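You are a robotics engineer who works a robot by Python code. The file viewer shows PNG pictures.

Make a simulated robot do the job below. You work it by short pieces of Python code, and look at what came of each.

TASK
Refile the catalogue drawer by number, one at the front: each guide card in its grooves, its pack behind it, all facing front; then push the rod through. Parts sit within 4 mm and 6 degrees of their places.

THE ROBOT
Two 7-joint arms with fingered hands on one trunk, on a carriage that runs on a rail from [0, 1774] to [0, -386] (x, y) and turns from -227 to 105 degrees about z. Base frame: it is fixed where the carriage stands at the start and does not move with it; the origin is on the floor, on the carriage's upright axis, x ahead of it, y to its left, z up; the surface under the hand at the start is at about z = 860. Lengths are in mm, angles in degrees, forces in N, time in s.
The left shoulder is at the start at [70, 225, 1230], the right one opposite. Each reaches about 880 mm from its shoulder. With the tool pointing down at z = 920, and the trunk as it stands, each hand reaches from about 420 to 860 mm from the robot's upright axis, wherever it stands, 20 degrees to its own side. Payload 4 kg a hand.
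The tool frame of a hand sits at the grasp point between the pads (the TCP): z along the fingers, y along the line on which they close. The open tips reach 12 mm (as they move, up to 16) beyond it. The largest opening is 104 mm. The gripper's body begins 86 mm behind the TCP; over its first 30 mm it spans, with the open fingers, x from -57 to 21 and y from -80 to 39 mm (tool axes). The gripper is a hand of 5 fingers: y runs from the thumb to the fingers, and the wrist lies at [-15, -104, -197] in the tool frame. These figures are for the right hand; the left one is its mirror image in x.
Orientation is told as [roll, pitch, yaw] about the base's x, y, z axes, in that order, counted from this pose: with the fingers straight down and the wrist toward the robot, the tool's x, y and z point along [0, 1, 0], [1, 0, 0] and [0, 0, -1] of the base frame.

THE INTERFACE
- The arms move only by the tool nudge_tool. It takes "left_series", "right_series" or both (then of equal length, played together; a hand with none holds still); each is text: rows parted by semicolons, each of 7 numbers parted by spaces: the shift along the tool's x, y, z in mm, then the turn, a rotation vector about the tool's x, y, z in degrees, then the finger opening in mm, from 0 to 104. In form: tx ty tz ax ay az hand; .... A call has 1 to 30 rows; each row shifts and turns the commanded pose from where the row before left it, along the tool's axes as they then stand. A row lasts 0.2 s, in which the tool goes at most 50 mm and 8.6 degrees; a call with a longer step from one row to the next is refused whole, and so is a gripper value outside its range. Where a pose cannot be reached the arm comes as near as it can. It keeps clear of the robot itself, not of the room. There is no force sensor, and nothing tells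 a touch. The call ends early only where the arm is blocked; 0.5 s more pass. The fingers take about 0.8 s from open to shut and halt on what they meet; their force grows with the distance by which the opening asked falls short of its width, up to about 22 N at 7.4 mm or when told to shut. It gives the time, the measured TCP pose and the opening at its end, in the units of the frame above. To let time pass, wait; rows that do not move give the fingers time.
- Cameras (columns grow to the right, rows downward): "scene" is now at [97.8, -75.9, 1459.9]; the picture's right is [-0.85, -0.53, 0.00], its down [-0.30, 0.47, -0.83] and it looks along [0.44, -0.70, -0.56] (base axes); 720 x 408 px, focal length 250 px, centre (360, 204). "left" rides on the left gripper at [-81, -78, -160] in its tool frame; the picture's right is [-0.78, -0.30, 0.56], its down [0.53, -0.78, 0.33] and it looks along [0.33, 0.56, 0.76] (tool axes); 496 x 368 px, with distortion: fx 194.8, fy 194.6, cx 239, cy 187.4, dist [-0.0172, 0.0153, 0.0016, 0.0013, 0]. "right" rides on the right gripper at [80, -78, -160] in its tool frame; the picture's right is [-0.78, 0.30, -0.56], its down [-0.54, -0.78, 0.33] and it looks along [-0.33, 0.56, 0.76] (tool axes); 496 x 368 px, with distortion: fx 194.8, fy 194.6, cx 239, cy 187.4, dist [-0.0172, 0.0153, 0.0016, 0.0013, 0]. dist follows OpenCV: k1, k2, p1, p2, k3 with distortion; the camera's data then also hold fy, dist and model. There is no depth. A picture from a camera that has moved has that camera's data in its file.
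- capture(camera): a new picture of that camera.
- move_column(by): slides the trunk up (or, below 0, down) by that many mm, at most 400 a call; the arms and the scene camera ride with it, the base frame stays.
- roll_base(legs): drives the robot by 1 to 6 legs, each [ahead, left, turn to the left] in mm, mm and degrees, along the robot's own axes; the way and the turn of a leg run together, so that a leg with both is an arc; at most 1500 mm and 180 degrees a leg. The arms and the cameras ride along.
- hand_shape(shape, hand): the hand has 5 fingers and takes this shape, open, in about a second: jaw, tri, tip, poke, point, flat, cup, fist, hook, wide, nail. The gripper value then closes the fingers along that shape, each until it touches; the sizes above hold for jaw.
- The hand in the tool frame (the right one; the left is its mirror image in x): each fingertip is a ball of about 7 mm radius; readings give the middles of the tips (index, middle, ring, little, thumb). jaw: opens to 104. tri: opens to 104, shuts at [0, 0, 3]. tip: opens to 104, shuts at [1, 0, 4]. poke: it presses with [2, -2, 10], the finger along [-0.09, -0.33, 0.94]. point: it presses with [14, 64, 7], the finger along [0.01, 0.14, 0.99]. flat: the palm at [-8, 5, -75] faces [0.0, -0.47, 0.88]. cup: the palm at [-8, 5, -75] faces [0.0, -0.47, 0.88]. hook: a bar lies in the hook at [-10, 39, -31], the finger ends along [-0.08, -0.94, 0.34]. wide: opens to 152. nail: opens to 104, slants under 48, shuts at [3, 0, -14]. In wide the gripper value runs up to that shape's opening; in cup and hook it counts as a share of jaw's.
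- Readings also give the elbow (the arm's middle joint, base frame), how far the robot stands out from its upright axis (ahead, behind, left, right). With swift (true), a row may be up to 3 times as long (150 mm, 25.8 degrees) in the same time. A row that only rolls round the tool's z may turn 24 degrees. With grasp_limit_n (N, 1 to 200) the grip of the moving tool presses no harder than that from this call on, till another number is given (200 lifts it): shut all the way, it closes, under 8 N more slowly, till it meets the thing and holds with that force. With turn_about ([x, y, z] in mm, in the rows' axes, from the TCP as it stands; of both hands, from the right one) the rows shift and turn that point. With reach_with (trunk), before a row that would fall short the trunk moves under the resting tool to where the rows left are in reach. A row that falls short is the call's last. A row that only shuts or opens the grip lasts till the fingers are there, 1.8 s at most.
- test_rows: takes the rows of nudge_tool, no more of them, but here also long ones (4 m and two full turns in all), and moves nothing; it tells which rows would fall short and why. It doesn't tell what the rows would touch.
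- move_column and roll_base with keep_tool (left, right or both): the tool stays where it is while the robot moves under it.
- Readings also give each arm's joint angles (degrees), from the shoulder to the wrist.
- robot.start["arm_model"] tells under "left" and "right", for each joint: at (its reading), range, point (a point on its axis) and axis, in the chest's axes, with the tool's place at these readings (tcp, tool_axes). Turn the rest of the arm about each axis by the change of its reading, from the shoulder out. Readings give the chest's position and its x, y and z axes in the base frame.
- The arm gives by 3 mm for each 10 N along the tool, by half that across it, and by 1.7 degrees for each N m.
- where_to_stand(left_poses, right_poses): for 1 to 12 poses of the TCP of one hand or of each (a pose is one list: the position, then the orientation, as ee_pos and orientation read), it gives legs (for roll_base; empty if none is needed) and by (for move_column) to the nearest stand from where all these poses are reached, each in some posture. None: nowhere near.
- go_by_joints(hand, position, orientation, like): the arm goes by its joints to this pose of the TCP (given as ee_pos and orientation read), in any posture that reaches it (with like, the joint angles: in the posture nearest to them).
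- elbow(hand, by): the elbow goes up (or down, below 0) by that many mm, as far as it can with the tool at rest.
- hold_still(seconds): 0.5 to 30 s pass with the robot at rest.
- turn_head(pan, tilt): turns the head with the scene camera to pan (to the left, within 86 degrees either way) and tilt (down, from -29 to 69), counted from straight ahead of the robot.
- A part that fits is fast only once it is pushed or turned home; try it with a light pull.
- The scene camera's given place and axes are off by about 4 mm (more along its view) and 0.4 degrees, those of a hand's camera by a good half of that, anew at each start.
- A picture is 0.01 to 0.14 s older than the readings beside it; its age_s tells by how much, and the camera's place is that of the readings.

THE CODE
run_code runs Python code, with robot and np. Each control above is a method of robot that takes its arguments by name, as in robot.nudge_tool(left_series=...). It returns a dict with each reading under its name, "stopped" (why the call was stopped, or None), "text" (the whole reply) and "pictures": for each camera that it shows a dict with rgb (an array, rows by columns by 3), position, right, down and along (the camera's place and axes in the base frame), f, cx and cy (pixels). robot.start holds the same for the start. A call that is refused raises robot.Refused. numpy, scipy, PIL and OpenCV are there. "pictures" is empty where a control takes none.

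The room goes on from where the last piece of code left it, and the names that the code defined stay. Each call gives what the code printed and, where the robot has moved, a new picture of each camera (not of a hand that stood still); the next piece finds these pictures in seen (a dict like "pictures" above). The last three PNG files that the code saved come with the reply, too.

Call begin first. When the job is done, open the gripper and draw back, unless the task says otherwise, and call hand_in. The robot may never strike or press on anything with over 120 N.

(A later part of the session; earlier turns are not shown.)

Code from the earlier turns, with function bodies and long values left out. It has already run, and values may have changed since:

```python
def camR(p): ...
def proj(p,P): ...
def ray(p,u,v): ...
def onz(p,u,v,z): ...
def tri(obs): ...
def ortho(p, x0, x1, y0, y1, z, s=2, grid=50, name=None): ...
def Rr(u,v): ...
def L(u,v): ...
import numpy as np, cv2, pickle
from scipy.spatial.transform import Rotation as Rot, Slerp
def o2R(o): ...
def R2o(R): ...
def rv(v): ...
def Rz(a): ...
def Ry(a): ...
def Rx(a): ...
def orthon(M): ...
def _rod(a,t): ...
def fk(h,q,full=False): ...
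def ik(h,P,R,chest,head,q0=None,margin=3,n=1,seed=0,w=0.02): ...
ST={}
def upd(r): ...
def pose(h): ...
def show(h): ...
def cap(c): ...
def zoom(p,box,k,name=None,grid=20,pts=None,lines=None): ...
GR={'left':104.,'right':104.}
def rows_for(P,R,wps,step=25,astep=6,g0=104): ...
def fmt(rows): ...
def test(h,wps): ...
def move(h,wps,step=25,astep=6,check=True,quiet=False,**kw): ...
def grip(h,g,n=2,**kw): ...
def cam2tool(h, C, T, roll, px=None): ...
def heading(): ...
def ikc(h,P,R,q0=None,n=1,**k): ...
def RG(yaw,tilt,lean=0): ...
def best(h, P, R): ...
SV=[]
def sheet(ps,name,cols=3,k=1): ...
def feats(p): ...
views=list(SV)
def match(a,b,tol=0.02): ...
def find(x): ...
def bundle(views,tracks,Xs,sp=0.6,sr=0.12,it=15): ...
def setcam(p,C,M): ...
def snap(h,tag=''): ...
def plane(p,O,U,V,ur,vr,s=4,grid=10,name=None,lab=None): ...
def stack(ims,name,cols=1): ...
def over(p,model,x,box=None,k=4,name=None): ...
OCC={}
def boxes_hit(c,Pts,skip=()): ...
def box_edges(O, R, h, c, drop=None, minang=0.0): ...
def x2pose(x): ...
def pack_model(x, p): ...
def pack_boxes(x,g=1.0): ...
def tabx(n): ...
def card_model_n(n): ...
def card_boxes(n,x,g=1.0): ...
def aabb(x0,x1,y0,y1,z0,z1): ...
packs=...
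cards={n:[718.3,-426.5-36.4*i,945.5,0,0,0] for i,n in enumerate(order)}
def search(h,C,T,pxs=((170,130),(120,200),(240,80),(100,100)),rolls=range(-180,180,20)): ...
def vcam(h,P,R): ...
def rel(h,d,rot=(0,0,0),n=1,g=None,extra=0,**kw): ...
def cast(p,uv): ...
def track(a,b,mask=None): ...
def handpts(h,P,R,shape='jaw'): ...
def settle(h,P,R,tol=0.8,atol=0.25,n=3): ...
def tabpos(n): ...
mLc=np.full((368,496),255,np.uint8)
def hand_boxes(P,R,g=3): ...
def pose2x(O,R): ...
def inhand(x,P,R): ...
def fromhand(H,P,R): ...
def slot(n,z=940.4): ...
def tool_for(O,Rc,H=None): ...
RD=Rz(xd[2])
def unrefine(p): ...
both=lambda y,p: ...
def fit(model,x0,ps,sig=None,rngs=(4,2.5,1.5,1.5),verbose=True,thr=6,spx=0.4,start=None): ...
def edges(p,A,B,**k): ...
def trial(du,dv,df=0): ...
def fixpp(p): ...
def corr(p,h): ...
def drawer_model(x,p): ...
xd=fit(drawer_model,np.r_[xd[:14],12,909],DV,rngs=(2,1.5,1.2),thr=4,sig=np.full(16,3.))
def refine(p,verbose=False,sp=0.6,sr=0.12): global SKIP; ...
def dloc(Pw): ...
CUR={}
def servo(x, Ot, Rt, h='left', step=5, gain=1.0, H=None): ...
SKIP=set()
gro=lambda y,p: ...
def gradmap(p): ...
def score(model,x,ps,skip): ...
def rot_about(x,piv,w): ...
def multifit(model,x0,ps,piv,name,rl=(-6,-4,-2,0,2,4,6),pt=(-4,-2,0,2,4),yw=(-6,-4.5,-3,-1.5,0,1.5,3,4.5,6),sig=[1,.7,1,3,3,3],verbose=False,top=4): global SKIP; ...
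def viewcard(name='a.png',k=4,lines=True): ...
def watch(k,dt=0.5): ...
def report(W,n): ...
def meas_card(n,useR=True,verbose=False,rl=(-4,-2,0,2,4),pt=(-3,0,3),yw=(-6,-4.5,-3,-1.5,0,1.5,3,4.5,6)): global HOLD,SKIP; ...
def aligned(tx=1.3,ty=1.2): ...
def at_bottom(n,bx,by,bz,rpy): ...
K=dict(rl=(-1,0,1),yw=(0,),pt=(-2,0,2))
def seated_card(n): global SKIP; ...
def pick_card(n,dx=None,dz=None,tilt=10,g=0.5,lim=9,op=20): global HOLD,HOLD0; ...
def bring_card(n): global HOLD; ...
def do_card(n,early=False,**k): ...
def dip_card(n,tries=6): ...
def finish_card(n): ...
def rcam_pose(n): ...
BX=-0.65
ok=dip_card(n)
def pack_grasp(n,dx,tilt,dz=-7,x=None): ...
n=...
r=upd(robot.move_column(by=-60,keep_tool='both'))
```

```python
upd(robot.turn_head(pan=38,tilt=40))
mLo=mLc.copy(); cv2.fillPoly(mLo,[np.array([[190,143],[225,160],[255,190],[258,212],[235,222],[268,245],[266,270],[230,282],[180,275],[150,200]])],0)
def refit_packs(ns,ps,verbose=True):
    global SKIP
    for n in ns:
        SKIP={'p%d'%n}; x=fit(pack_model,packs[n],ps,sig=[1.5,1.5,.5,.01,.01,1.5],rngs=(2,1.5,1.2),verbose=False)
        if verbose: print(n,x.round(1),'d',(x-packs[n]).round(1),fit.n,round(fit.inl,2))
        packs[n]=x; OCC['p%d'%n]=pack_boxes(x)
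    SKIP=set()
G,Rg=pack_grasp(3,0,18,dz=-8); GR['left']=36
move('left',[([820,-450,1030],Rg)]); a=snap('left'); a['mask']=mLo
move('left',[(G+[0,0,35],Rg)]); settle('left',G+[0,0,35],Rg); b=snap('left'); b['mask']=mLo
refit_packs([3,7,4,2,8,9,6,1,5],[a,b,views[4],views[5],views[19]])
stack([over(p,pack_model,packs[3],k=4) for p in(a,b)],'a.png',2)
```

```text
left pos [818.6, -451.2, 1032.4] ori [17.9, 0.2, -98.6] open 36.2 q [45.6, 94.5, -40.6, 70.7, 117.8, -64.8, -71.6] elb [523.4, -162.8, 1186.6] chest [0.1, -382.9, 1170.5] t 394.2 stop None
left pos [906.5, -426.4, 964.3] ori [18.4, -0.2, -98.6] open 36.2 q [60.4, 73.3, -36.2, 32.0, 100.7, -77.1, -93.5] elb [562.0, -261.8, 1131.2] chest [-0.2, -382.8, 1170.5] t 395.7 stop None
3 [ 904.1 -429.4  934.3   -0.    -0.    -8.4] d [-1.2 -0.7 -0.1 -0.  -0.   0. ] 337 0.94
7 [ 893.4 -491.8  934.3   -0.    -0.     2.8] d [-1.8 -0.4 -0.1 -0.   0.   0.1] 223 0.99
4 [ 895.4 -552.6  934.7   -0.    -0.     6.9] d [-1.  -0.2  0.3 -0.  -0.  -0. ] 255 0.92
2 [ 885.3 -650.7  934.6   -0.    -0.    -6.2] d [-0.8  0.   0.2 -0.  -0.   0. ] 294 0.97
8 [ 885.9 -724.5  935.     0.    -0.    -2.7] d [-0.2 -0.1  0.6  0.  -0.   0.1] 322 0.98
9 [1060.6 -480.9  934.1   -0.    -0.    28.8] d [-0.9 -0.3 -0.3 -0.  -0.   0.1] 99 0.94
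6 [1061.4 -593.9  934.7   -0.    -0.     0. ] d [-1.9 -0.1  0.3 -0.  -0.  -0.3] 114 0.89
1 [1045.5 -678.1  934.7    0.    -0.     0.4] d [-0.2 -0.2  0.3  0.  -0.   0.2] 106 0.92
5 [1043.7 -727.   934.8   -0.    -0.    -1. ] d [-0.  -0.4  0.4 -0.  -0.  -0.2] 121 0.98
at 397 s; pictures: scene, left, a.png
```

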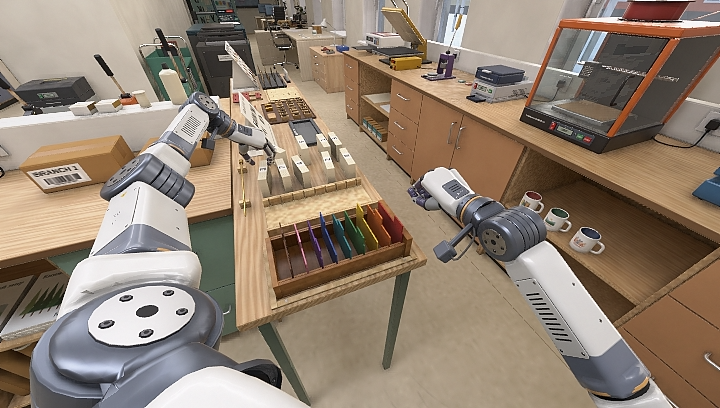

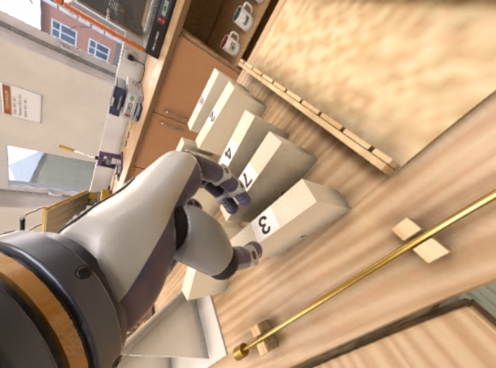

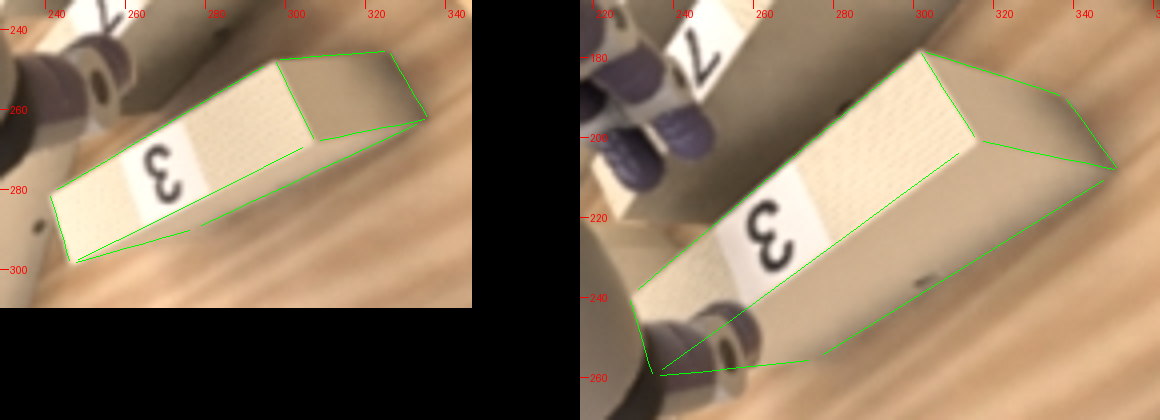

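```python
def goto(h,P,R,step=8,tol=1.0,atol=0.4,n=2):
    p,r=pose(h); d=np.array(P)-p; a=np.degrees(Rot.from_matrix(R@r.T).as_rotvec())
    rel(h,d,a,n=max(1,int(np.ceil(max(np.linalg.norm(d)/step,np.linalg.norm(a)/4))))); settle(h,P,R,tol=tol,atol=atol,n=n)
def pack_in_hand(n,p,H,verbose=True,**k):
    p['mask']=mLo; x0=fromhand(H,p['tcp'],p['R']); kw=dict(rl=(-4,-2,0,2,4),pt=(-6,-4,-2,0,2,4,6),yw=(-3,0,3)); kw.update(k)
    sc,x,r,nn,inl=multifit(pack_model,x0,[p],p['tcp']+p['R']@[0,0,3.5],'p%d'%n,sig=[1.2,1,1.2,4,4,4],top=3,**kw)
    if verbose: print('pack',n,'in hand chg',r.round(1),nn,round(inl,2),'pose',x.round(1))
    return x,inl
G,Rg=pack_grasp(3,0,18,dz=-8)
goto('left',G+[0,0,18],Rg); goto('left',G,Rg,n=1,tol=1.3); print(pose('left')[0]-G)
a=snap('left'); grip('left',19,4,grasp_limit_n=16); b=snap('left'); print(ST['left_opening'],ST['left_fingertips'])
HOLD=HOLD0=inhand(packs[3],b['tcp'],b['R'])
rel('left',[0,0,12],n=3); c=snap('left'); W=watch(3,1.0)
for p in [b,c]+[w[1] for w in W]: p['x'],_=pack_in_hand(3,p,HOLD0)
stack([over(p,pack_model,p['x'],box=(190,140,370,290),k=3) for p in(b,c,W[-1][1])],'a.png',3)
```

```text
[-0.33  0.26  0.15]
21.7 [[-8.3, 16.0, 4.3], [8.9, 17.0, 3.2], [25.5, -5.6, -63.9], [35.9, -6.7, -69.8], [-0.4, -19.3, 2.9]]
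pack 3 in hand chg [-0.3  1.3  0.6 -0.8  0.1  0.1] 74 0.96 pose [ 903.8 -428.   935.    -0.8    0.    -8.3]
pack 3 in hand chg [-1.5  2.3 -0.9 -0.8  0.6 -0.7] 73 0.97 pose [ 903.7 -427.1  944.8   -0.9    0.5   -9.1]
pack 3 in hand chg [-1.5  2.3 -0.9 -0.8  0.7 -0.6] 73 0.96 pose [ 903.7 -426.9  945.1   -0.9    0.7   -9. ]
pack 3 in hand chg [-1.6  2.3 -0.8 -0.8  0.7 -0.6] 74 0.95 pose [ 903.6 -426.9  945.2   -0.9    0.6   -9. ]
pack 3 in hand chg [-1.6  2.3 -0.8 -0.8  0.7 -0.6] 75 0.96 pose [ 903.6 -427.   945.2   -0.9    0.6   -9. ]
at 407 s; pictures: scene, left, a.png
```

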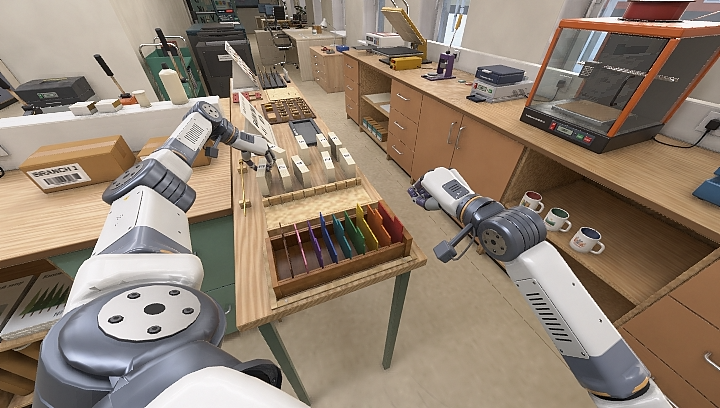

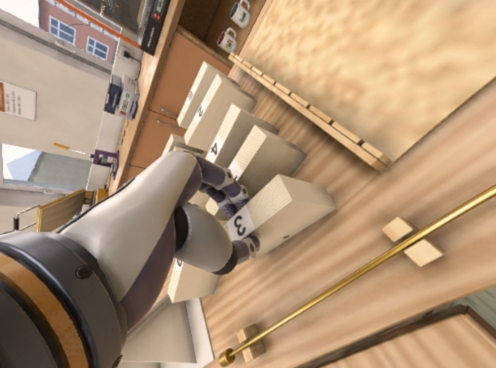

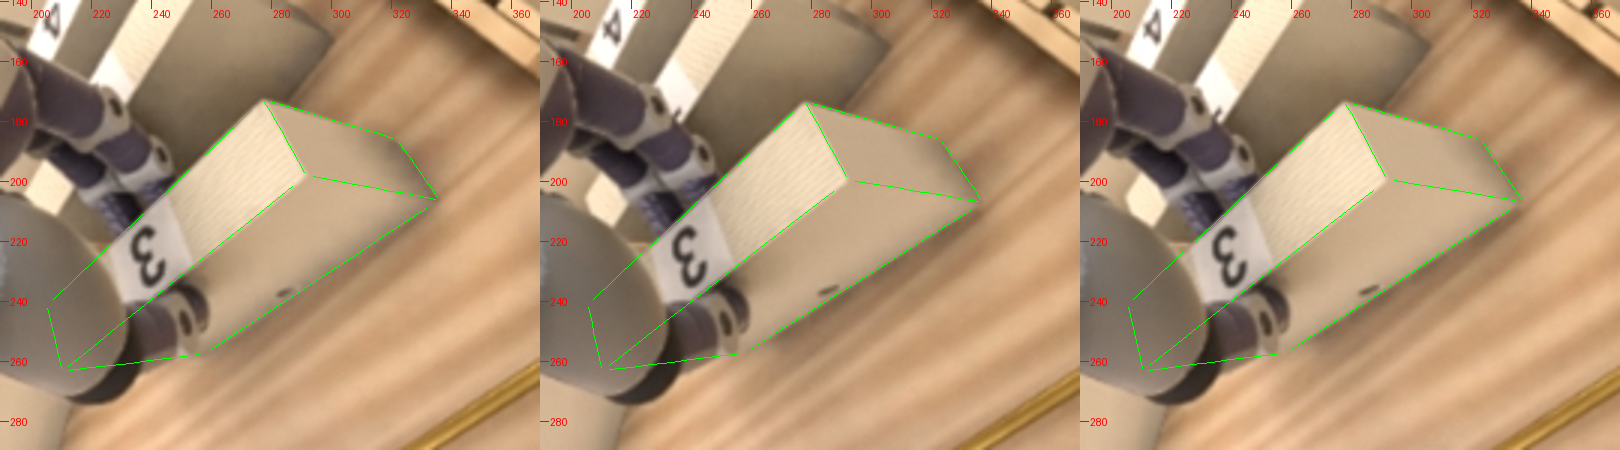

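```python
for n in range(1,10):
    cards[n]=pose2x(slot(n,940.5)+[-0.2,-0.3,0],RD); OCC['c%d'%n]=card_boxes(n,cards[n],-0.1)
PLACED=set()
def ref_segs(p):
    S=drawer_model(xd,p)
    for n in range(1,10):
        s_=card_model_n(n)(cards[n],p); S+=[s_[i] for i in(1,3,5)]
    return S
def refine(p,verbose=False,sp=0.6,sr=0.12):
    global SKIP
    unrefine(p); C0=p['position'].copy(); segs=ref_segs(p); sk=SKIP; SKIP={'drawer'}
    def m(x,p_):
        Ri=rv(x[3:]).T
        return [None if s_ is None else tuple(C0+Ri@(a-C0-x[:3]) for a in s_) for s_ in segs]
    try: x=fit(m,np.zeros(6),[p],sig=[sp]*3+[sr]*3,rngs=(2,1.3),verbose=verbose,thr=4,spx=0.8)
    finally: SKIP=sk
    setcam(p,C0+x[:3],camR(p)@rv(x[3:]).T)
    if 'tcp' in p: p['tcp2']=C0+x[:3]+rv(x[3:])@(p['tcp']-C0); p['R2']=rv(x[3:])@p['R']
    p['dx']=x; return p
def meas_pack(n,useR=True,verbose=False,rl=(-2,0,2),pt=(-3,0,3),yw=(-2,0,2)):
    global HOLD
    pl=snap('left'); pl['mask']=mLo; ps=[pl]
    if useR: ps.append(snap('right'))
    OCC['hand_left']=hand_boxes(pl['tcp'],pl['R'],24); OCC['p%d'%n]=pack_boxes(fromhand(HOLD,pl['tcp'],pl['R']),3)
    for p in ps: refine(p,verbose)
    x0=fromhand(HOLD,pl['tcp2'],pl['R2'])
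    sc,x,r,nn,inl=multifit(pack_model,x0,ps,pl['tcp2']+pl['R2']@[0,0,3.5],'p%d'%n,verbose=verbose,sig=[1.2,1,1.2,3,3,3],rl=rl,pt=pt,yw=yw,top=2)
    O,R=x2pose(x); cs=[dloc(O+R@[s*62.5,0,-75])-[0,(n-.5)*xd[7],0] for s in(-1,1)]
    print('pack',n,'t',ST['time_s'],'bottom x %.1f y %.1f %.1f z %.1f %.1f'%((cs[0][0]+cs[1][0])/2,cs[0][1],cs[1][1],cs[0][2],cs[1][2]),'rpy',(x[3:]-[0,0,xd[2]]).round(1),'chg',r.round(1),'n',nn,'%.2f'%inl,'tcp z',pl['tcp'][2])
    HOLD=inhand(x,pl['tcp2'],pl['R2']); CUR.update(x=x,ps=ps,n=n,cs=cs); return x
def viewpack(name='a.png',k=3.5,lines=True):
    ims=[]
    for p in CUR['ps']:
        c=proj(p,CUR['x'][:3]-[0,0,45])[0]; u=int(np.clip(c[0]-90,0,496-180)); v=int(np.clip(c[1]-80,0,368-160))
        ims.append(zoom(p,(u,v,u+180,v+160),k,lines=[a for a in pack_model(CUR['x'],p) if a is not None] if lines else None))
    stack(ims,name,2)
def bring_pack(n):
    O=x2pose(fromhand(HOLD,*pose('left')))[0]; y=slot(n+.5)[1]
    rel('left',[-10,0,1052-O[2]],n=8); OCC.pop('p%d'%n,None)
    move('right',[rcam_pose(n+.5)],quiet=True)
    move('left',[tool_for([730,y,1054],RD),tool_for(slot(n+.5,1054),RD)],step=15,astep=3)
HOLD=inhand(W[-1][1]['x'],W[-1][1]['tcp'],W[-1][1]['R'])
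bring_pack(3); x=meas_pack(3,verbose=True); viewpack()
```

```text
left pos [523.5, -631.2, 1047.8] ori [18.4, 1.0, -89.5] open 20.1 q [59.0, 77.9, -41.3, 128.6, 70.3, -78.0, 11.8] elb [556.3, -235.7, 1138.4] chest [0.2, -383.9, 1171.6] t 417.4 stop None
n 213 inl 0.94 x [-0.32  0.04  0.61  0.06 -0.1  -0.09] sd [0.35 0.37 0.37 0.08 0.08 0.06]
n 213 inl 0.97 x [ 0.03  0.12 -0.33  0.07  0.   -0.06] sd [0.25 0.34 0.38 0.08 0.07 0.07]
   6465 [ 1.49 -1.19 -0.68  0.5  -0.43  0.4 ] 169 0.92
   6426 [ 1.48 -1.18 -0.68  0.48 -0.43  0.39] 168 0.92
   6424 [ 1.48 -1.18 -0.68  0.48 -0.43  0.4 ] 167 0.92
pack 3 t 417.4 bottom x -0.3 y 1.6 1.7 z 976.3 977.5 rpy [ 0.7 -0.6  0.1] chg [ 1.5 -1.2 -0.7  0.5 -0.4  0.4] n 169 0.92 tcp z 1047.8
at 417 s; pictures: scene, right, left, a.png
```

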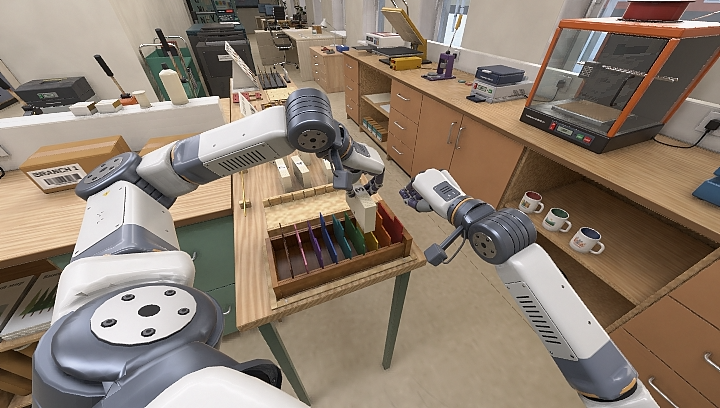

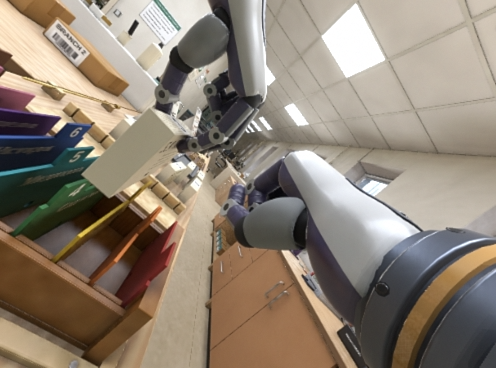

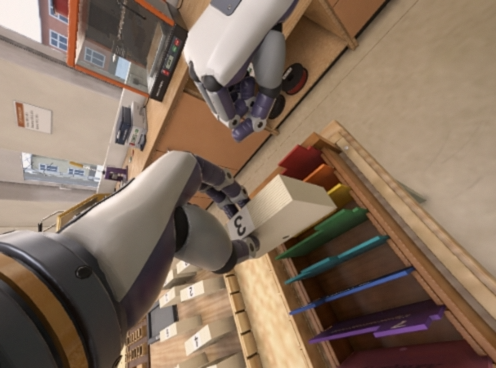

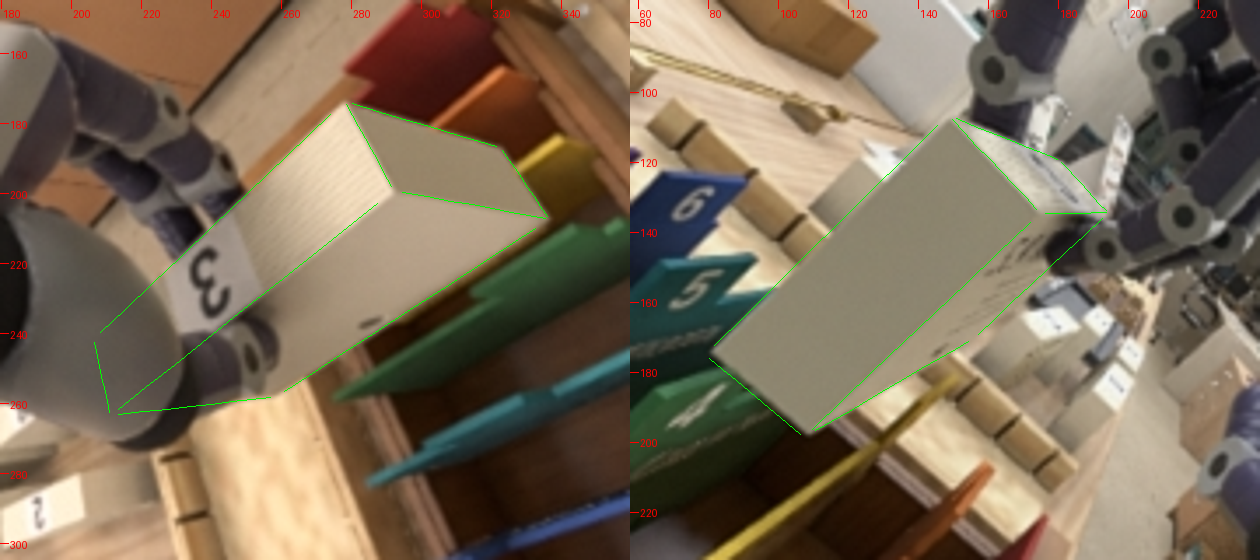

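```python
PX,PY=-0.3,-0.3
def pk_at(n,z,bx=None): return at_bottom(n+.5,PX if bx is None else bx,PY,z,(0,0,0))
def pk_err():
    cs=CUR['cs']; return (cs[0][0]+cs[1][0])/2-PX,cs[0][1]-PY,cs[1][1]-PY,cs[0][2],cs[1][2]
def pk_align(n,z,tx,ty,tries=5):
    for i in range(tries):
        servo(CUR['x'],*pk_at(n,z),gain=0.85,step=5); meas_pack(n); e=pk_err()
        if abs(e[0])<tx and max(abs(e[1]),abs(e[2]))<ty and max(abs(e[3]-z),abs(e[4]-z))<2.5: return True
        if max(e[3],e[4])>z+4.5: print('blocked?'); return False
    return False
def pk_down(n,z,gain=0.5,step=4):
    servo(CUR['x'],*pk_at(n,z),gain=gain,step=step); meas_pack(n); e=pk_err(); return max(e[3],e[4])<z+2.8
n=3
ok=pk_align(n,967,2,1.0) and pk_down(n,956) and pk_align(n,945,2,1.2) and pk_down(n,934) and pk_align(n,913,0.8,2.0) and pk_down(n,903,gain=0.3)
print(ok); viewpack()
```

```text
pack 3 t 418.4 bottom x 0.7 y -1.4 -0.1 z 966.2 967.9 rpy [ 0.3 -0.8  0.6] chg [-0.5  0.4 -1.5  0.6 -0.7  0.7] n 172 0.96 tcp z 1039.0
pack 3 t 419.3 bottom x -0.8 y -1.1 0.8 z 966.6 966.8 rpy [-0.2 -0.1  0.9] chg [ 0.3  0.1  0.6 -0.4 -0.   0.2] n 177 0.93 tcp z 1038.4
pack 3 t 420.0 bottom x 0.4 y 1.1 -0.5 z 966.4 967.6 rpy [ 0.  -0.5 -0.7] chg [ 1.  -1.3 -1.1 -0.2 -0.3 -0.5] n 174 0.96 tcp z 1039.2
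pack 3 t 420.8 bottom x -0.6 y -0.0 -0.6 z 967.8 967.6 rpy [ 0.6  0.1 -0.3] chg [-2.3  1.1  0.3  0.9 -0.1 -0.1] n 181 0.92 tcp z 1040.5
pack 3 t 421.9 bottom x -0.2 y 1.4 1.1 z 954.9 954.9 rpy [ 1.  -0.  -0.2] chg [ 1.5 -1.4  0.6  0.4 -0.1  0.1] n 170 0.96 tcp z 1027.4
pack 3 t 422.9 bottom x 0.9 y -0.5 -0.1 z 946.3 946.3 rpy [-0.9 -0.   0.2] chg [ 0.2  1.6  0.6 -1.   0.2 -0.1] n 179 0.93 tcp z 1017.6
pack 3 t 424.2 bottom x 2.8 y -1.8 -1.0 z 931.5 936.5 rpy [-0.6 -2.3  0.4] chg [-0.6 -0.6 -0.6  0.1 -2.   0.3] n 172 0.90 tcp z 1006.0
pack 3 t 425.8 bottom x -2.2 y -0.3 0.6 z 913.4 912.0 rpy [0.8 0.7 0.4] chg [-1.4  0.2  0.4  1.   0.8  0.4] n 141 0.98 tcp z 985.5
pack 3 t 426.5 bottom x -2.6 y 6.1 6.3 z 912.3 909.6 rpy [3.1 1.3 0.1] chg [ 0.7  0.9 -2.1  2.7  1.2 -0.2] n 116 0.84 tcp z 985.5
pack 3 t 427.3 bottom x 1.3 y -1.5 3.7 z 913.8 915.2 rpy [-0.4 -0.6  2.4] chg [ 0.5  1.2  1.8 -0.7 -1.3  2.3] n 115 0.82 tcp z 987.8
pack 3 t 428.0 bottom x 1.1 y -3.8 -4.1 z 911.6 914.5 rpy [ 0.  -1.3 -0.1] chg [ 1.2 -1.3  0.   0.  -1.1 -0.4] n 120 0.99 tcp z 985.1
pack 3 t 429.0 bottom x -0.7 y 1.3 5.9 z 914.4 914.8 rpy [ 0.1 -0.2  2.1] chg [ 0.2  2.3  0.3 -0.2  0.1  2.1] n 124 0.84 tcp z 986.9
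False
at 429 s; pictures: scene, left, a.png
```

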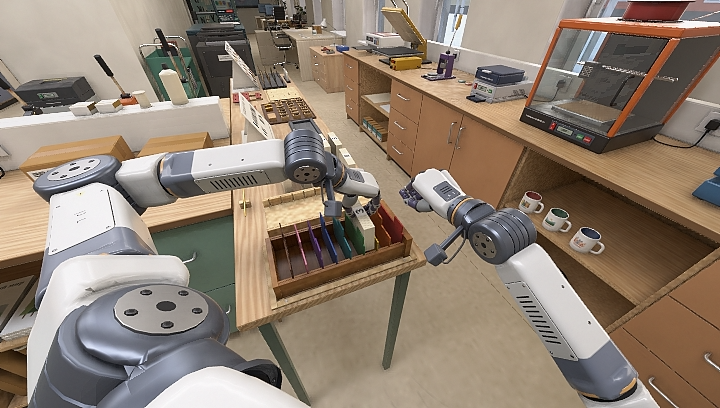

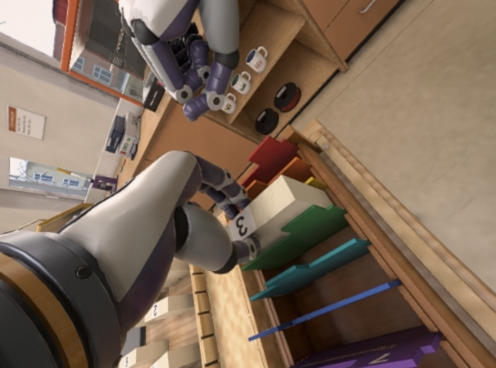

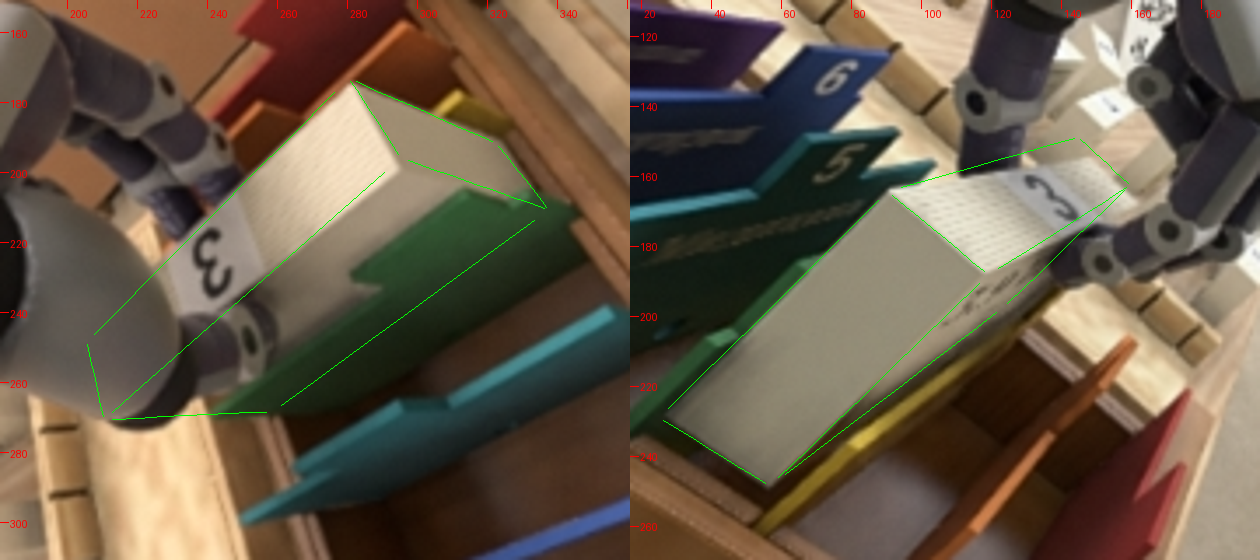

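```python
show('left')
def meas_pack(n,useR=True,verbose=False,rl=(-1.5,0,1.5),pt=(-3,0,3),yw=(-1.5,0,1.5),ps=None,keep=True):
    global HOLD
    if ps is None:
        pl=snap('left'); pl['mask']=mLo; ps=[pl]
        if useR: ps.append(snap('right'))
    pl=ps[0]
    OCC['hand_left']=hand_boxes(pl['tcp'],pl['R'],24); OCC['p%d'%n]=pack_boxes(fromhand(HOLD,pl['tcp'],pl['R']),3)
    for p in ps: refine(p,verbose)
    x0=fromhand(HOLD,pl['tcp2'],pl['R2'])
    sv={k:OCC[k] for k in OCC if k[0]=='c'}
    for k in range(1,10): OCC['c%d'%k]=[(O,R,h+[2,0.3,3]) for O,R,h in sv['c%d'%k]]
    def pm(x,p):
        S=pack_model(x,p); O,R=x2pose(x)
        if O[2]-75<968:   # between the cards: top face and near end only
            S=[s_ if s_ is not None and (max(((np.array(s_)-O)@R)[:,0])<-55 or min(((np.array(s_)-O)@R)[:,2])>-1) else None for s_ in S]
        return S
    try: sc,x,r,nn,inl=multifit(pm,x0,ps,pl['tcp2']+pl['R2']@[0,0,3.5],'p%d'%n,verbose=verbose,sig=[1.2,1,1.2,2,3,1.5],rl=rl,pt=pt,yw=yw,top=2)
    finally: OCC.update(sv)
    O,R=x2pose(x); cs=[dloc(O+R@[s*62.5,0,-75])-[0,(n-.5)*xd[7],0] for s in(-1,1)]
    print('pack',n,'t',ST['time_s'],'bottom x %.1f y %.1f %.1f z %.1f %.1f'%((cs[0][0]+cs[1][0])/2,cs[0][1],cs[1][1],cs[0][2],cs[1][2]),'rpy',(x[3:]-[0,0,xd[2]]).round(1),'chg',r.round(1),'n',nn,'%.2f'%inl,'tcp z',pl['tcp'][2])
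    if keep: HOLD=inhand(x,pl['tcp2'],pl['R2'])
    CUR.update(x=x,ps=ps,n=n,cs=cs); return x
hist=[(SV[i],SV[i+1]) for i in range(len(SV)-26,len(SV),2)]
HOLD=inhand(W[-1][1]['x'],W[-1][1]['tcp'],W[-1][1]['R'])
for a,b in hist:
    print(R2o(a['R']),end=' '); meas_pack(3,ps=[a,b],keep=False,yw=(-3,-1.5,0,1.5,3))
viewpack()
```

```text
left pos [523.7, -630.7, 986.9] ori [14.8, -2.8, -92.1] open 20.8 q [47.8, 84.8, -45.1, 128.9, 67.0, -57.8, 11.5] elb [543.4, -199.8, 1149.5] chest [0.2, -384.0, 1171.6] t 429.0 stop None
[ 18.4   1.  -89.5] pack 3 t 429.0 bottom x -0.3 y 1.6 1.7 z 976.3 977.5 rpy [ 0.7 -0.6  0.1] chg [ 1.5 -1.2 -0.7  0.5 -0.4  0.4] n 168 0.92 tcp z 1047.8
[ 17.9   0.1 -89.6] pack 3 t 429.0 bottom x 0.7 y -1.5 -0.5 z 966.3 968.2 rpy [ 0.1 -0.9  0.5] chg [ 0.9 -0.7 -1.9  0.9 -1.2  0.9] n 131 0.92 tcp z 1039.0
[ 17.2  -0.1 -89.6] pack 3 t 429.0 bottom x -0.8 y -1.4 0.6 z 967.2 967.9 rpy [-0.7 -0.3  0.9] chg [ 1.  -0.3 -0.7  0.3 -1.4  1.3] n 127 0.92 tcp z 1038.4
[ 17.4   0.3 -90.6] pack 3 t 429.0 bottom x 0.4 y 1.0 -0.9 z 966.4 967.7 rpy [-0.1 -0.6 -0.8] chg [ 2.3 -2.1 -2.5  0.4 -1.5  0.6] n 130 0.95 tcp z 1039.2
[ 16.7   0.  -90.1] pack 3 t 429.0 bottom x -0.8 y -0.1 -0.7 z 968.2 967.8 rpy [ 0.4  0.2 -0.3] chg [ 0.  -0.8 -2.   1.4 -1.4  0.7] n 171 0.92 tcp z 1040.5
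[ 16.7   0.  -90.1] pack 3 t 429.0 bottom x -0.1 y 1.4 0.5 z 954.9 955.3 rpy [ 0.9 -0.2 -0.4] chg [ 1.5 -2.4 -1.5  1.8 -1.8  0.5] n 134 0.96 tcp z 1027.4
[ 16.8  -0.9 -89.6] pack 3 t 429.0 bottom x 1.1 y -0.7 -0.8 z 946.2 946.7 rpy [-1.  -0.2 -0.1] chg [ 1.7 -1.  -0.9  0.8 -1.6  0.4] n 143 0.94 tcp z 1017.6
[ 17.1  -0.6 -89.7] pack 3 t 429.0 bottom x 2.7 y -1.8 -1.0 z 931.5 936.2 rpy [-0.6 -2.2  0.4] chg [ 1.2 -1.1 -1.8  0.9 -3.3  1. ] n 136 0.95 tcp z 1006.0
[ 14.9  -0.3 -90. ] pack 3 t 429.0 bottom x -2.2 y -0.3 0.7 z 913.4 911.9 rpy [0.8 0.7 0.5] chg [-0.3 -0.9 -1.4  2.  -2.7  1.3] n 135 0.98 tcp z 985.5
[ 15.5  -0.7 -90.2] pack 3 t 429.0 bottom x 0.4 y 1.1 -1.0 z 912.0 914.0 rpy [-0.9 -0.9 -1. ] chg [ 0.8 -1.4 -1.2  0.6 -3.7  0.1] n 125 0.99 tcp z 985.5
[ 16.2  -3.5 -90.2] pack 3 t 429.0 bottom x 2.0 y -2.2 -4.3 z 913.7 915.7 rpy [-1.9 -0.9 -1. ] chg [ 1.2 -1.6 -1.4  2.4 -3.   0.3] n 133 0.91 tcp z 987.8
[ 15.8  -3.  -92.3] pack 3 t 429.0 bottom x 1.1 y -3.8 -4.2 z 911.7 914.6 rpy [-0.  -1.3 -0.2] chg [ 2.2 -0.4 -1.6  3.8 -3.9  3.1] n 116 0.99 tcp z 985.1
[ 14.8  -2.8 -92.1] pack 3 t 429.0 bottom x -1.2 y 0.8 -3.0 z 913.7 911.6 rpy [-1.1  1.  -1.7] chg [ 3.2 -1.5 -3.4  2.5 -2.6  1.3] n 130 1.00 tcp z 986.9
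at 429 s; pictures: a.png
```

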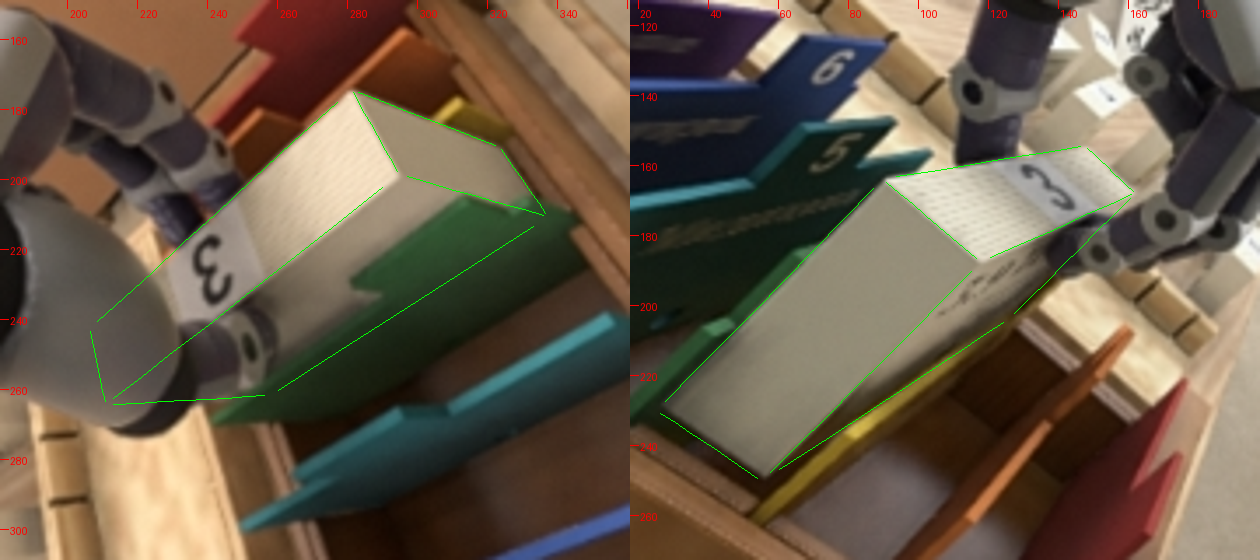

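```python
meas_pack(3,ps=CUR['ps'],yw=(-3,-1.5,0,1.5,3))
ok=pk_align(n,913,0.9,1.8,tries=4) and pk_down(n,903,gain=0.3)
print(ok); viewpack()
```

```text
pack 3 t 429.0 bottom x -1.2 y 0.8 -3.0 z 913.7 911.6 rpy [-1.1  1.  -1.7] chg [ 3.2 -1.5 -3.4  2.5 -2.6  1.3] n 130 1.00 tcp z 986.9
pack 3 t 430.6 bottom x -1.0 y -0.2 -2.1 z 912.5 912.5 rpy [-0.1 -0.  -0.9] chg [-1.2 -0.   1.3  0.2 -0.2 -0.8] n 135 0.99 tcp z 986.4
pack 3 t 431.3 bottom x 0.1 y -1.5 -0.1 z 911.9 914.1 rpy [ 0.5 -1.   0.6] chg [-1.4 -0.1  0.4  0.6 -0.8  1. ] n 135 0.96 tcp z 986.7
pack 3 t 432.5 bottom x -0.5 y 0.9 1.5 z 901.0 902.5 rpy [ 1.1 -0.7  0.3] chg [ 0.2  1.3 -2.2  0.6  0.5 -0.3] n 125 0.98 tcp z 976.0
True
at 432 s; pictures: scene, left, a.png
```

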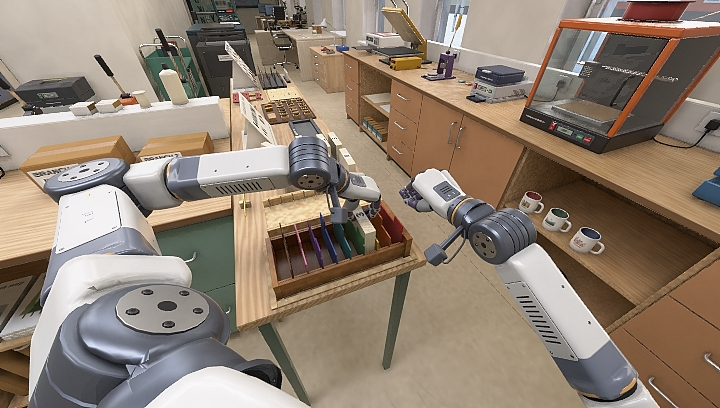

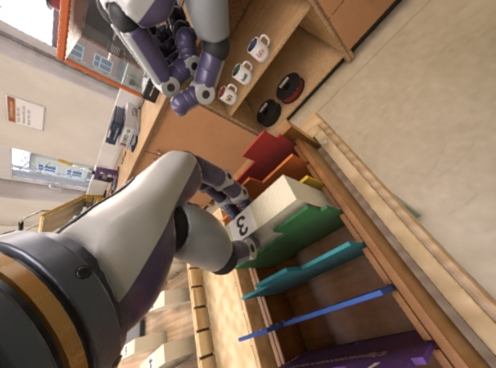

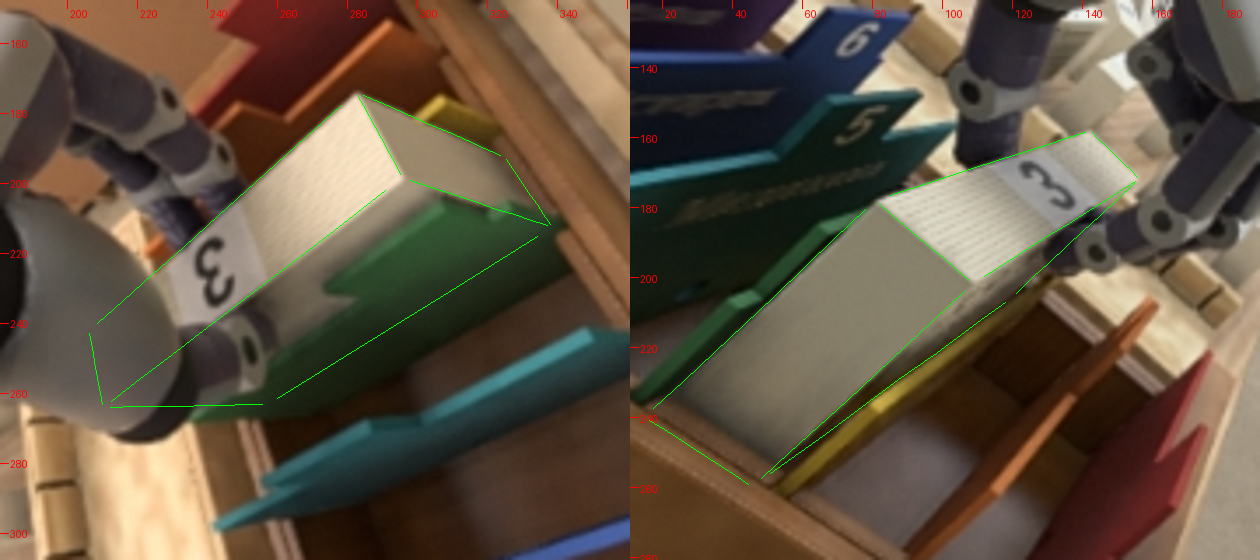

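```python
def seated_pack(n):
    global SKIP
    pl=snap('left'); pl['mask']=mLo; pr=snap('right'); OCC['hand_left']=hand_boxes(pl['tcp'],pl['R'],30)
    x0=pose2x(slot(n+.5,940.5),RD); OCC['p%d'%n]=pack_boxes(x0,0.5); refine(pl); refine(pr); SKIP={'p%d'%n}
    def pm(x,p):
        S=pack_model(x,p); O,R=x2pose(x)
        return [s_ if s_ is not None and (max(((np.array(s_)-O)@R)[:,0])<-55 or min(((np.array(s_)-O)@R)[:,2])>-1) else None for s_ in S]
    x=fit(pm,x0,[pl,pr],sig=[2,2,3,1,2,1],rngs=(2.5,1.5,1.2),verbose=False); SKIP=set()
    print('seated pack',n,(dloc(x[:3])-[0,(n-.5)*xd[7],940.5]).round(1),x[3:].round(1),fit.n,round(fit.inl,2)); packs[n]=x; OCC['p%d'%n]=pack_boxes(x,0.3); CUR.update(x=x,ps=[pl,pr],n=n); PLACED.add(n)
rel('left',[0,-0.5,957.5-pose('left')[0][2]],n=4); meas_pack(3); viewpack('b.png',lines=False)
if max(pk_err()[3:])<890:
    grip('left',31,4); rel('left',[0,0,55],n=4); seated_pack(3); viewpack()
```

```text
pack 3 t 433.8 bottom x 0.8 y -0.2 1.2 z 883.1 884.3 rpy [ 1.3 -0.5  0.6] chg [ 1.9 -0.6  0.3  0.2  0.1  0.4] n 102 1.00 tcp z 958.9
seated pack 3 [-0.6 -1.1  0.2] [ 0.1  0.1 -0.4] 128 0.99
at 437 s; pictures: scene, left, b.png, a.png
```

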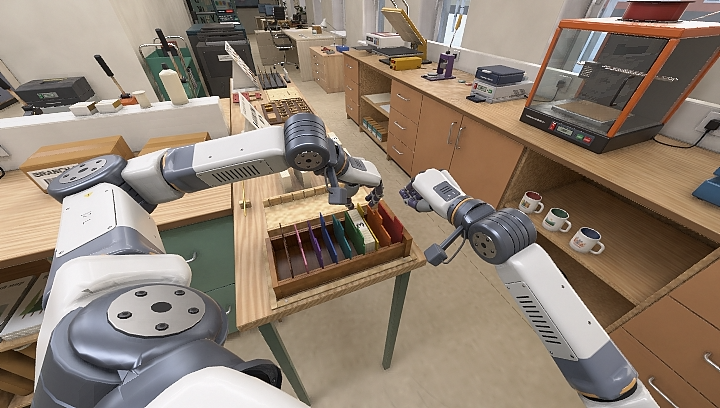

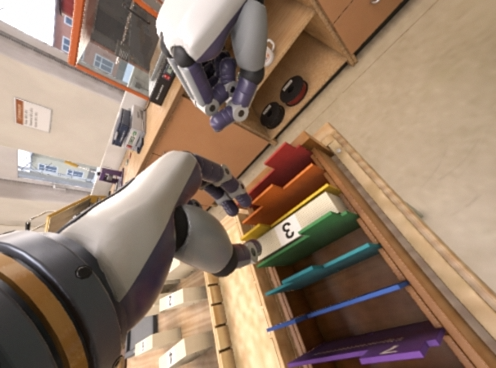

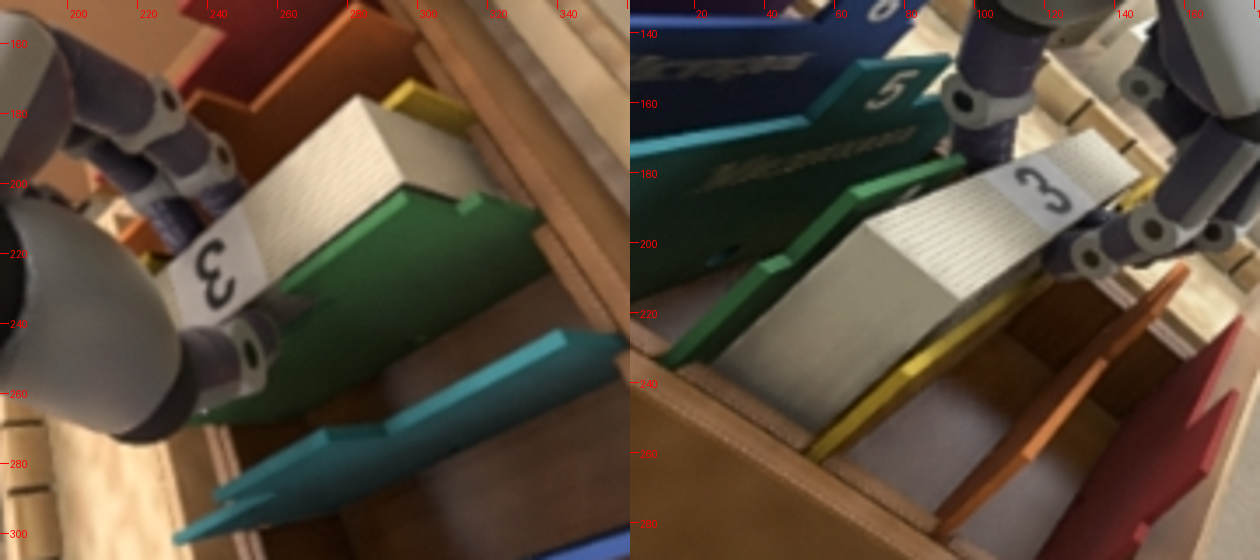

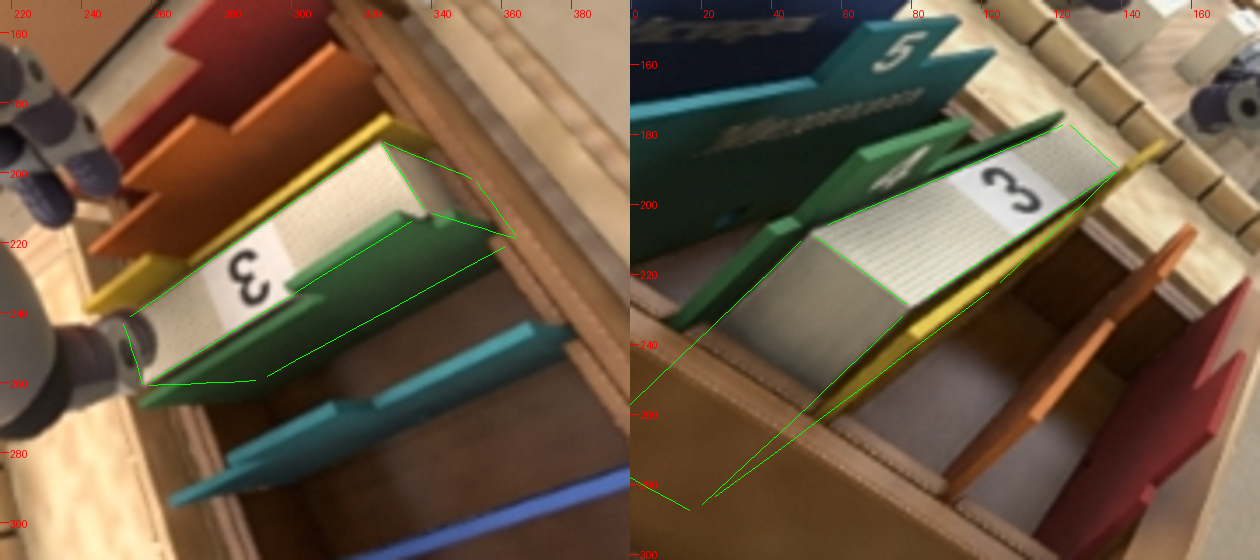

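```python
def grab_pack(n,dx,tilt,dz=-9,op=36,g=18.5,lim=20,lift=14):
    global HOLD,HOLD0
    G,Rg=pack_grasp(n,dx,tilt,dz); GR['left']=op; P,_=pose('left')
    move('left',[([P[0],P[1],max(P[2],1015)],None),(np.r_[G[:2]-[15,0],1010],Rg),(G+[0,0,35],Rg)],quiet=True); settle('left',G+[0,0,35],Rg); b=snap('left'); b['mask']=mLo
    OCC.pop('hand_left',None); refit_packs([n],[b]+REFV); G,Rg=pack_grasp(n,dx,tilt,dz)
    goto('left',G+[0,0,19],Rg); goto('left',G,Rg,n=1,tol=1.3); print('at',pose('left')[0]-G)
    grip('left',g,4,grasp_limit_n=lim); b=snap('left'); print(ST['left_opening'],ST['left_fingertips'])
    HOLD=HOLD0=inhand(packs[n],b['tcp'],b['R'])
    rel('left',[0,0,lift],n=3); c=snap('left'); return b,c
REFV=[views[4],views[5],views[19]]
b,c=grab_pack(2,-38,10); W=watch(3,1.0)
for p in [b,c]+[w[1] for w in W]: p['x'],_=pack_in_hand(2,p,HOLD0,pt=(0,2,4,6,8,10,12))
stack([over(p,pack_model,p['x'],box=(160,160,340,310),k=3) for p in(b,c,W[-1][1])],'a.png',3)
```

```text
2 [ 884.6 -650.5  935.5   -0.    -0.    -6.2] d [-0.7  0.2  0.9 -0.   0.  -0. ] 245 0.96
at [ 1.31  1.43 -1.37]
21.9 [[-9.1, 18.7, 3.3], [7.7, 17.9, 3.9], [25.0, -5.8, -64.0], [37.3, -5.8, -68.3], [-0.5, -18.4, 3.0]]
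pack 2 in hand chg [-0.6 -0.4 -1.  -0.  -0.1 -0.3] 34 0.97 pose [ 884.  -651.1  934.5   -0.    -0.1   -6.5]
pack 2 in hand chg [-0.5  1.3 -1.6  0.9  8.   0.4] 42 0.95 pose [ 885.6 -651.3  944.1    0.     8.2   -5.8]
pack 2 in hand chg [-0.2  1.4 -1.5  0.7  7.7 -0. ] 44 0.95 pose [ 885.6 -651.8  944.3   -0.1    7.8   -6.2]
pack 2 in hand chg [-0.1  1.4 -1.5  0.7  7.6  0.4] 44 0.95 pose [ 885.7 -651.4  944.3   -0.1    7.8   -5.7]
pack 2 in hand chg [-0.2  1.5 -1.6  1.   7.5  0.3] 43 0.93 pose [ 885.6 -651.5  944.4    0.2    7.7   -5.9]
at 452 s; pictures: scene, left, a.png
```

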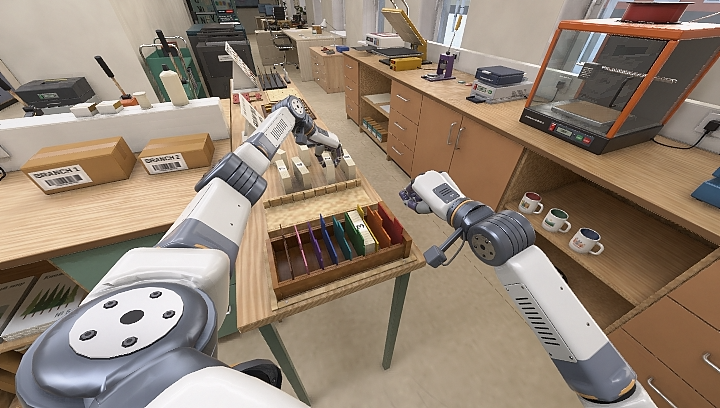

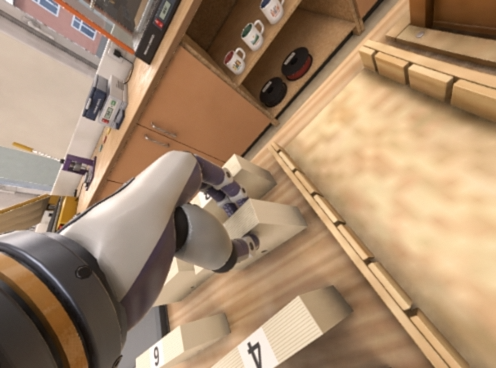

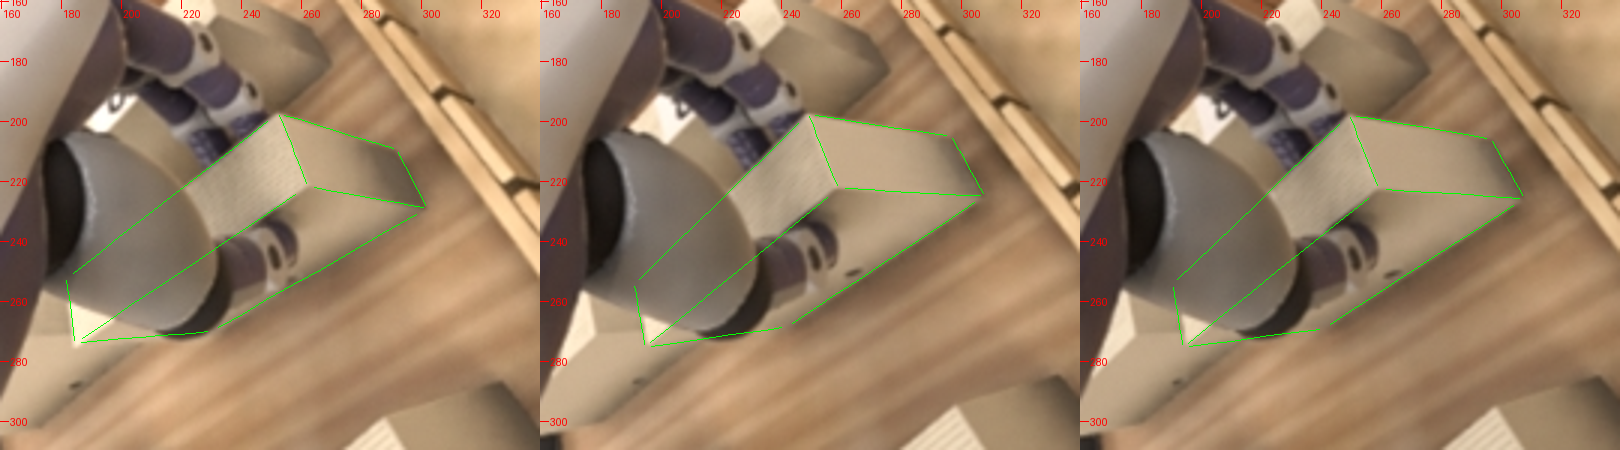

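```python
rel('left',[0,0,12],n=3); c=snap('left'); W=watch(3,1.0)
for p in [c]+[w[1] for w in W]: p['x'],_=pack_in_hand(2,p,HOLD0,pt=(6,8,10,12,14,16,18))
print(ST['left_opening'],ST['left_fingertips'])
stack([over(p,pack_model,p['x'],box=(160,160,340,310),k=3) for p in(c,W[-1][1])],'a.png',3)
```

```text
pack 2 in hand chg [ 0.6  1.5  0.   4.1 15.5  0.3] 53 1.0 pose [ 884.9 -650.2  951.3    2.5   16.    -5.4]
pack 2 in hand chg [ 0.5  1.3  0.2  3.6 15.8  0.6] 52 0.98 pose [ 885.  -650.3  951.5    2.1   16.2   -5.1]
pack 2 in hand chg [ 0.4  1.6 -0.3  3.8 15.2 -0.4] 52 1.0 pose [ 884.7 -650.5  951.3    2.2   15.6   -6.2]
pack 2 in hand chg [ 0.6  1.5  0.   3.3 15.7 -0.5] 52 1.0 pose [ 884.9 -650.7  951.4    1.6   16.1   -6.3]
21.9 [[-8.4, 18.1, 4.6], [9.0, 18.3, 3.1], [25.4, -4.5, -66.0], [36.8, -5.0, -69.9], [0.4, -17.8, 3.1]]
at 456 s; pictures: scene, left, a.png
```

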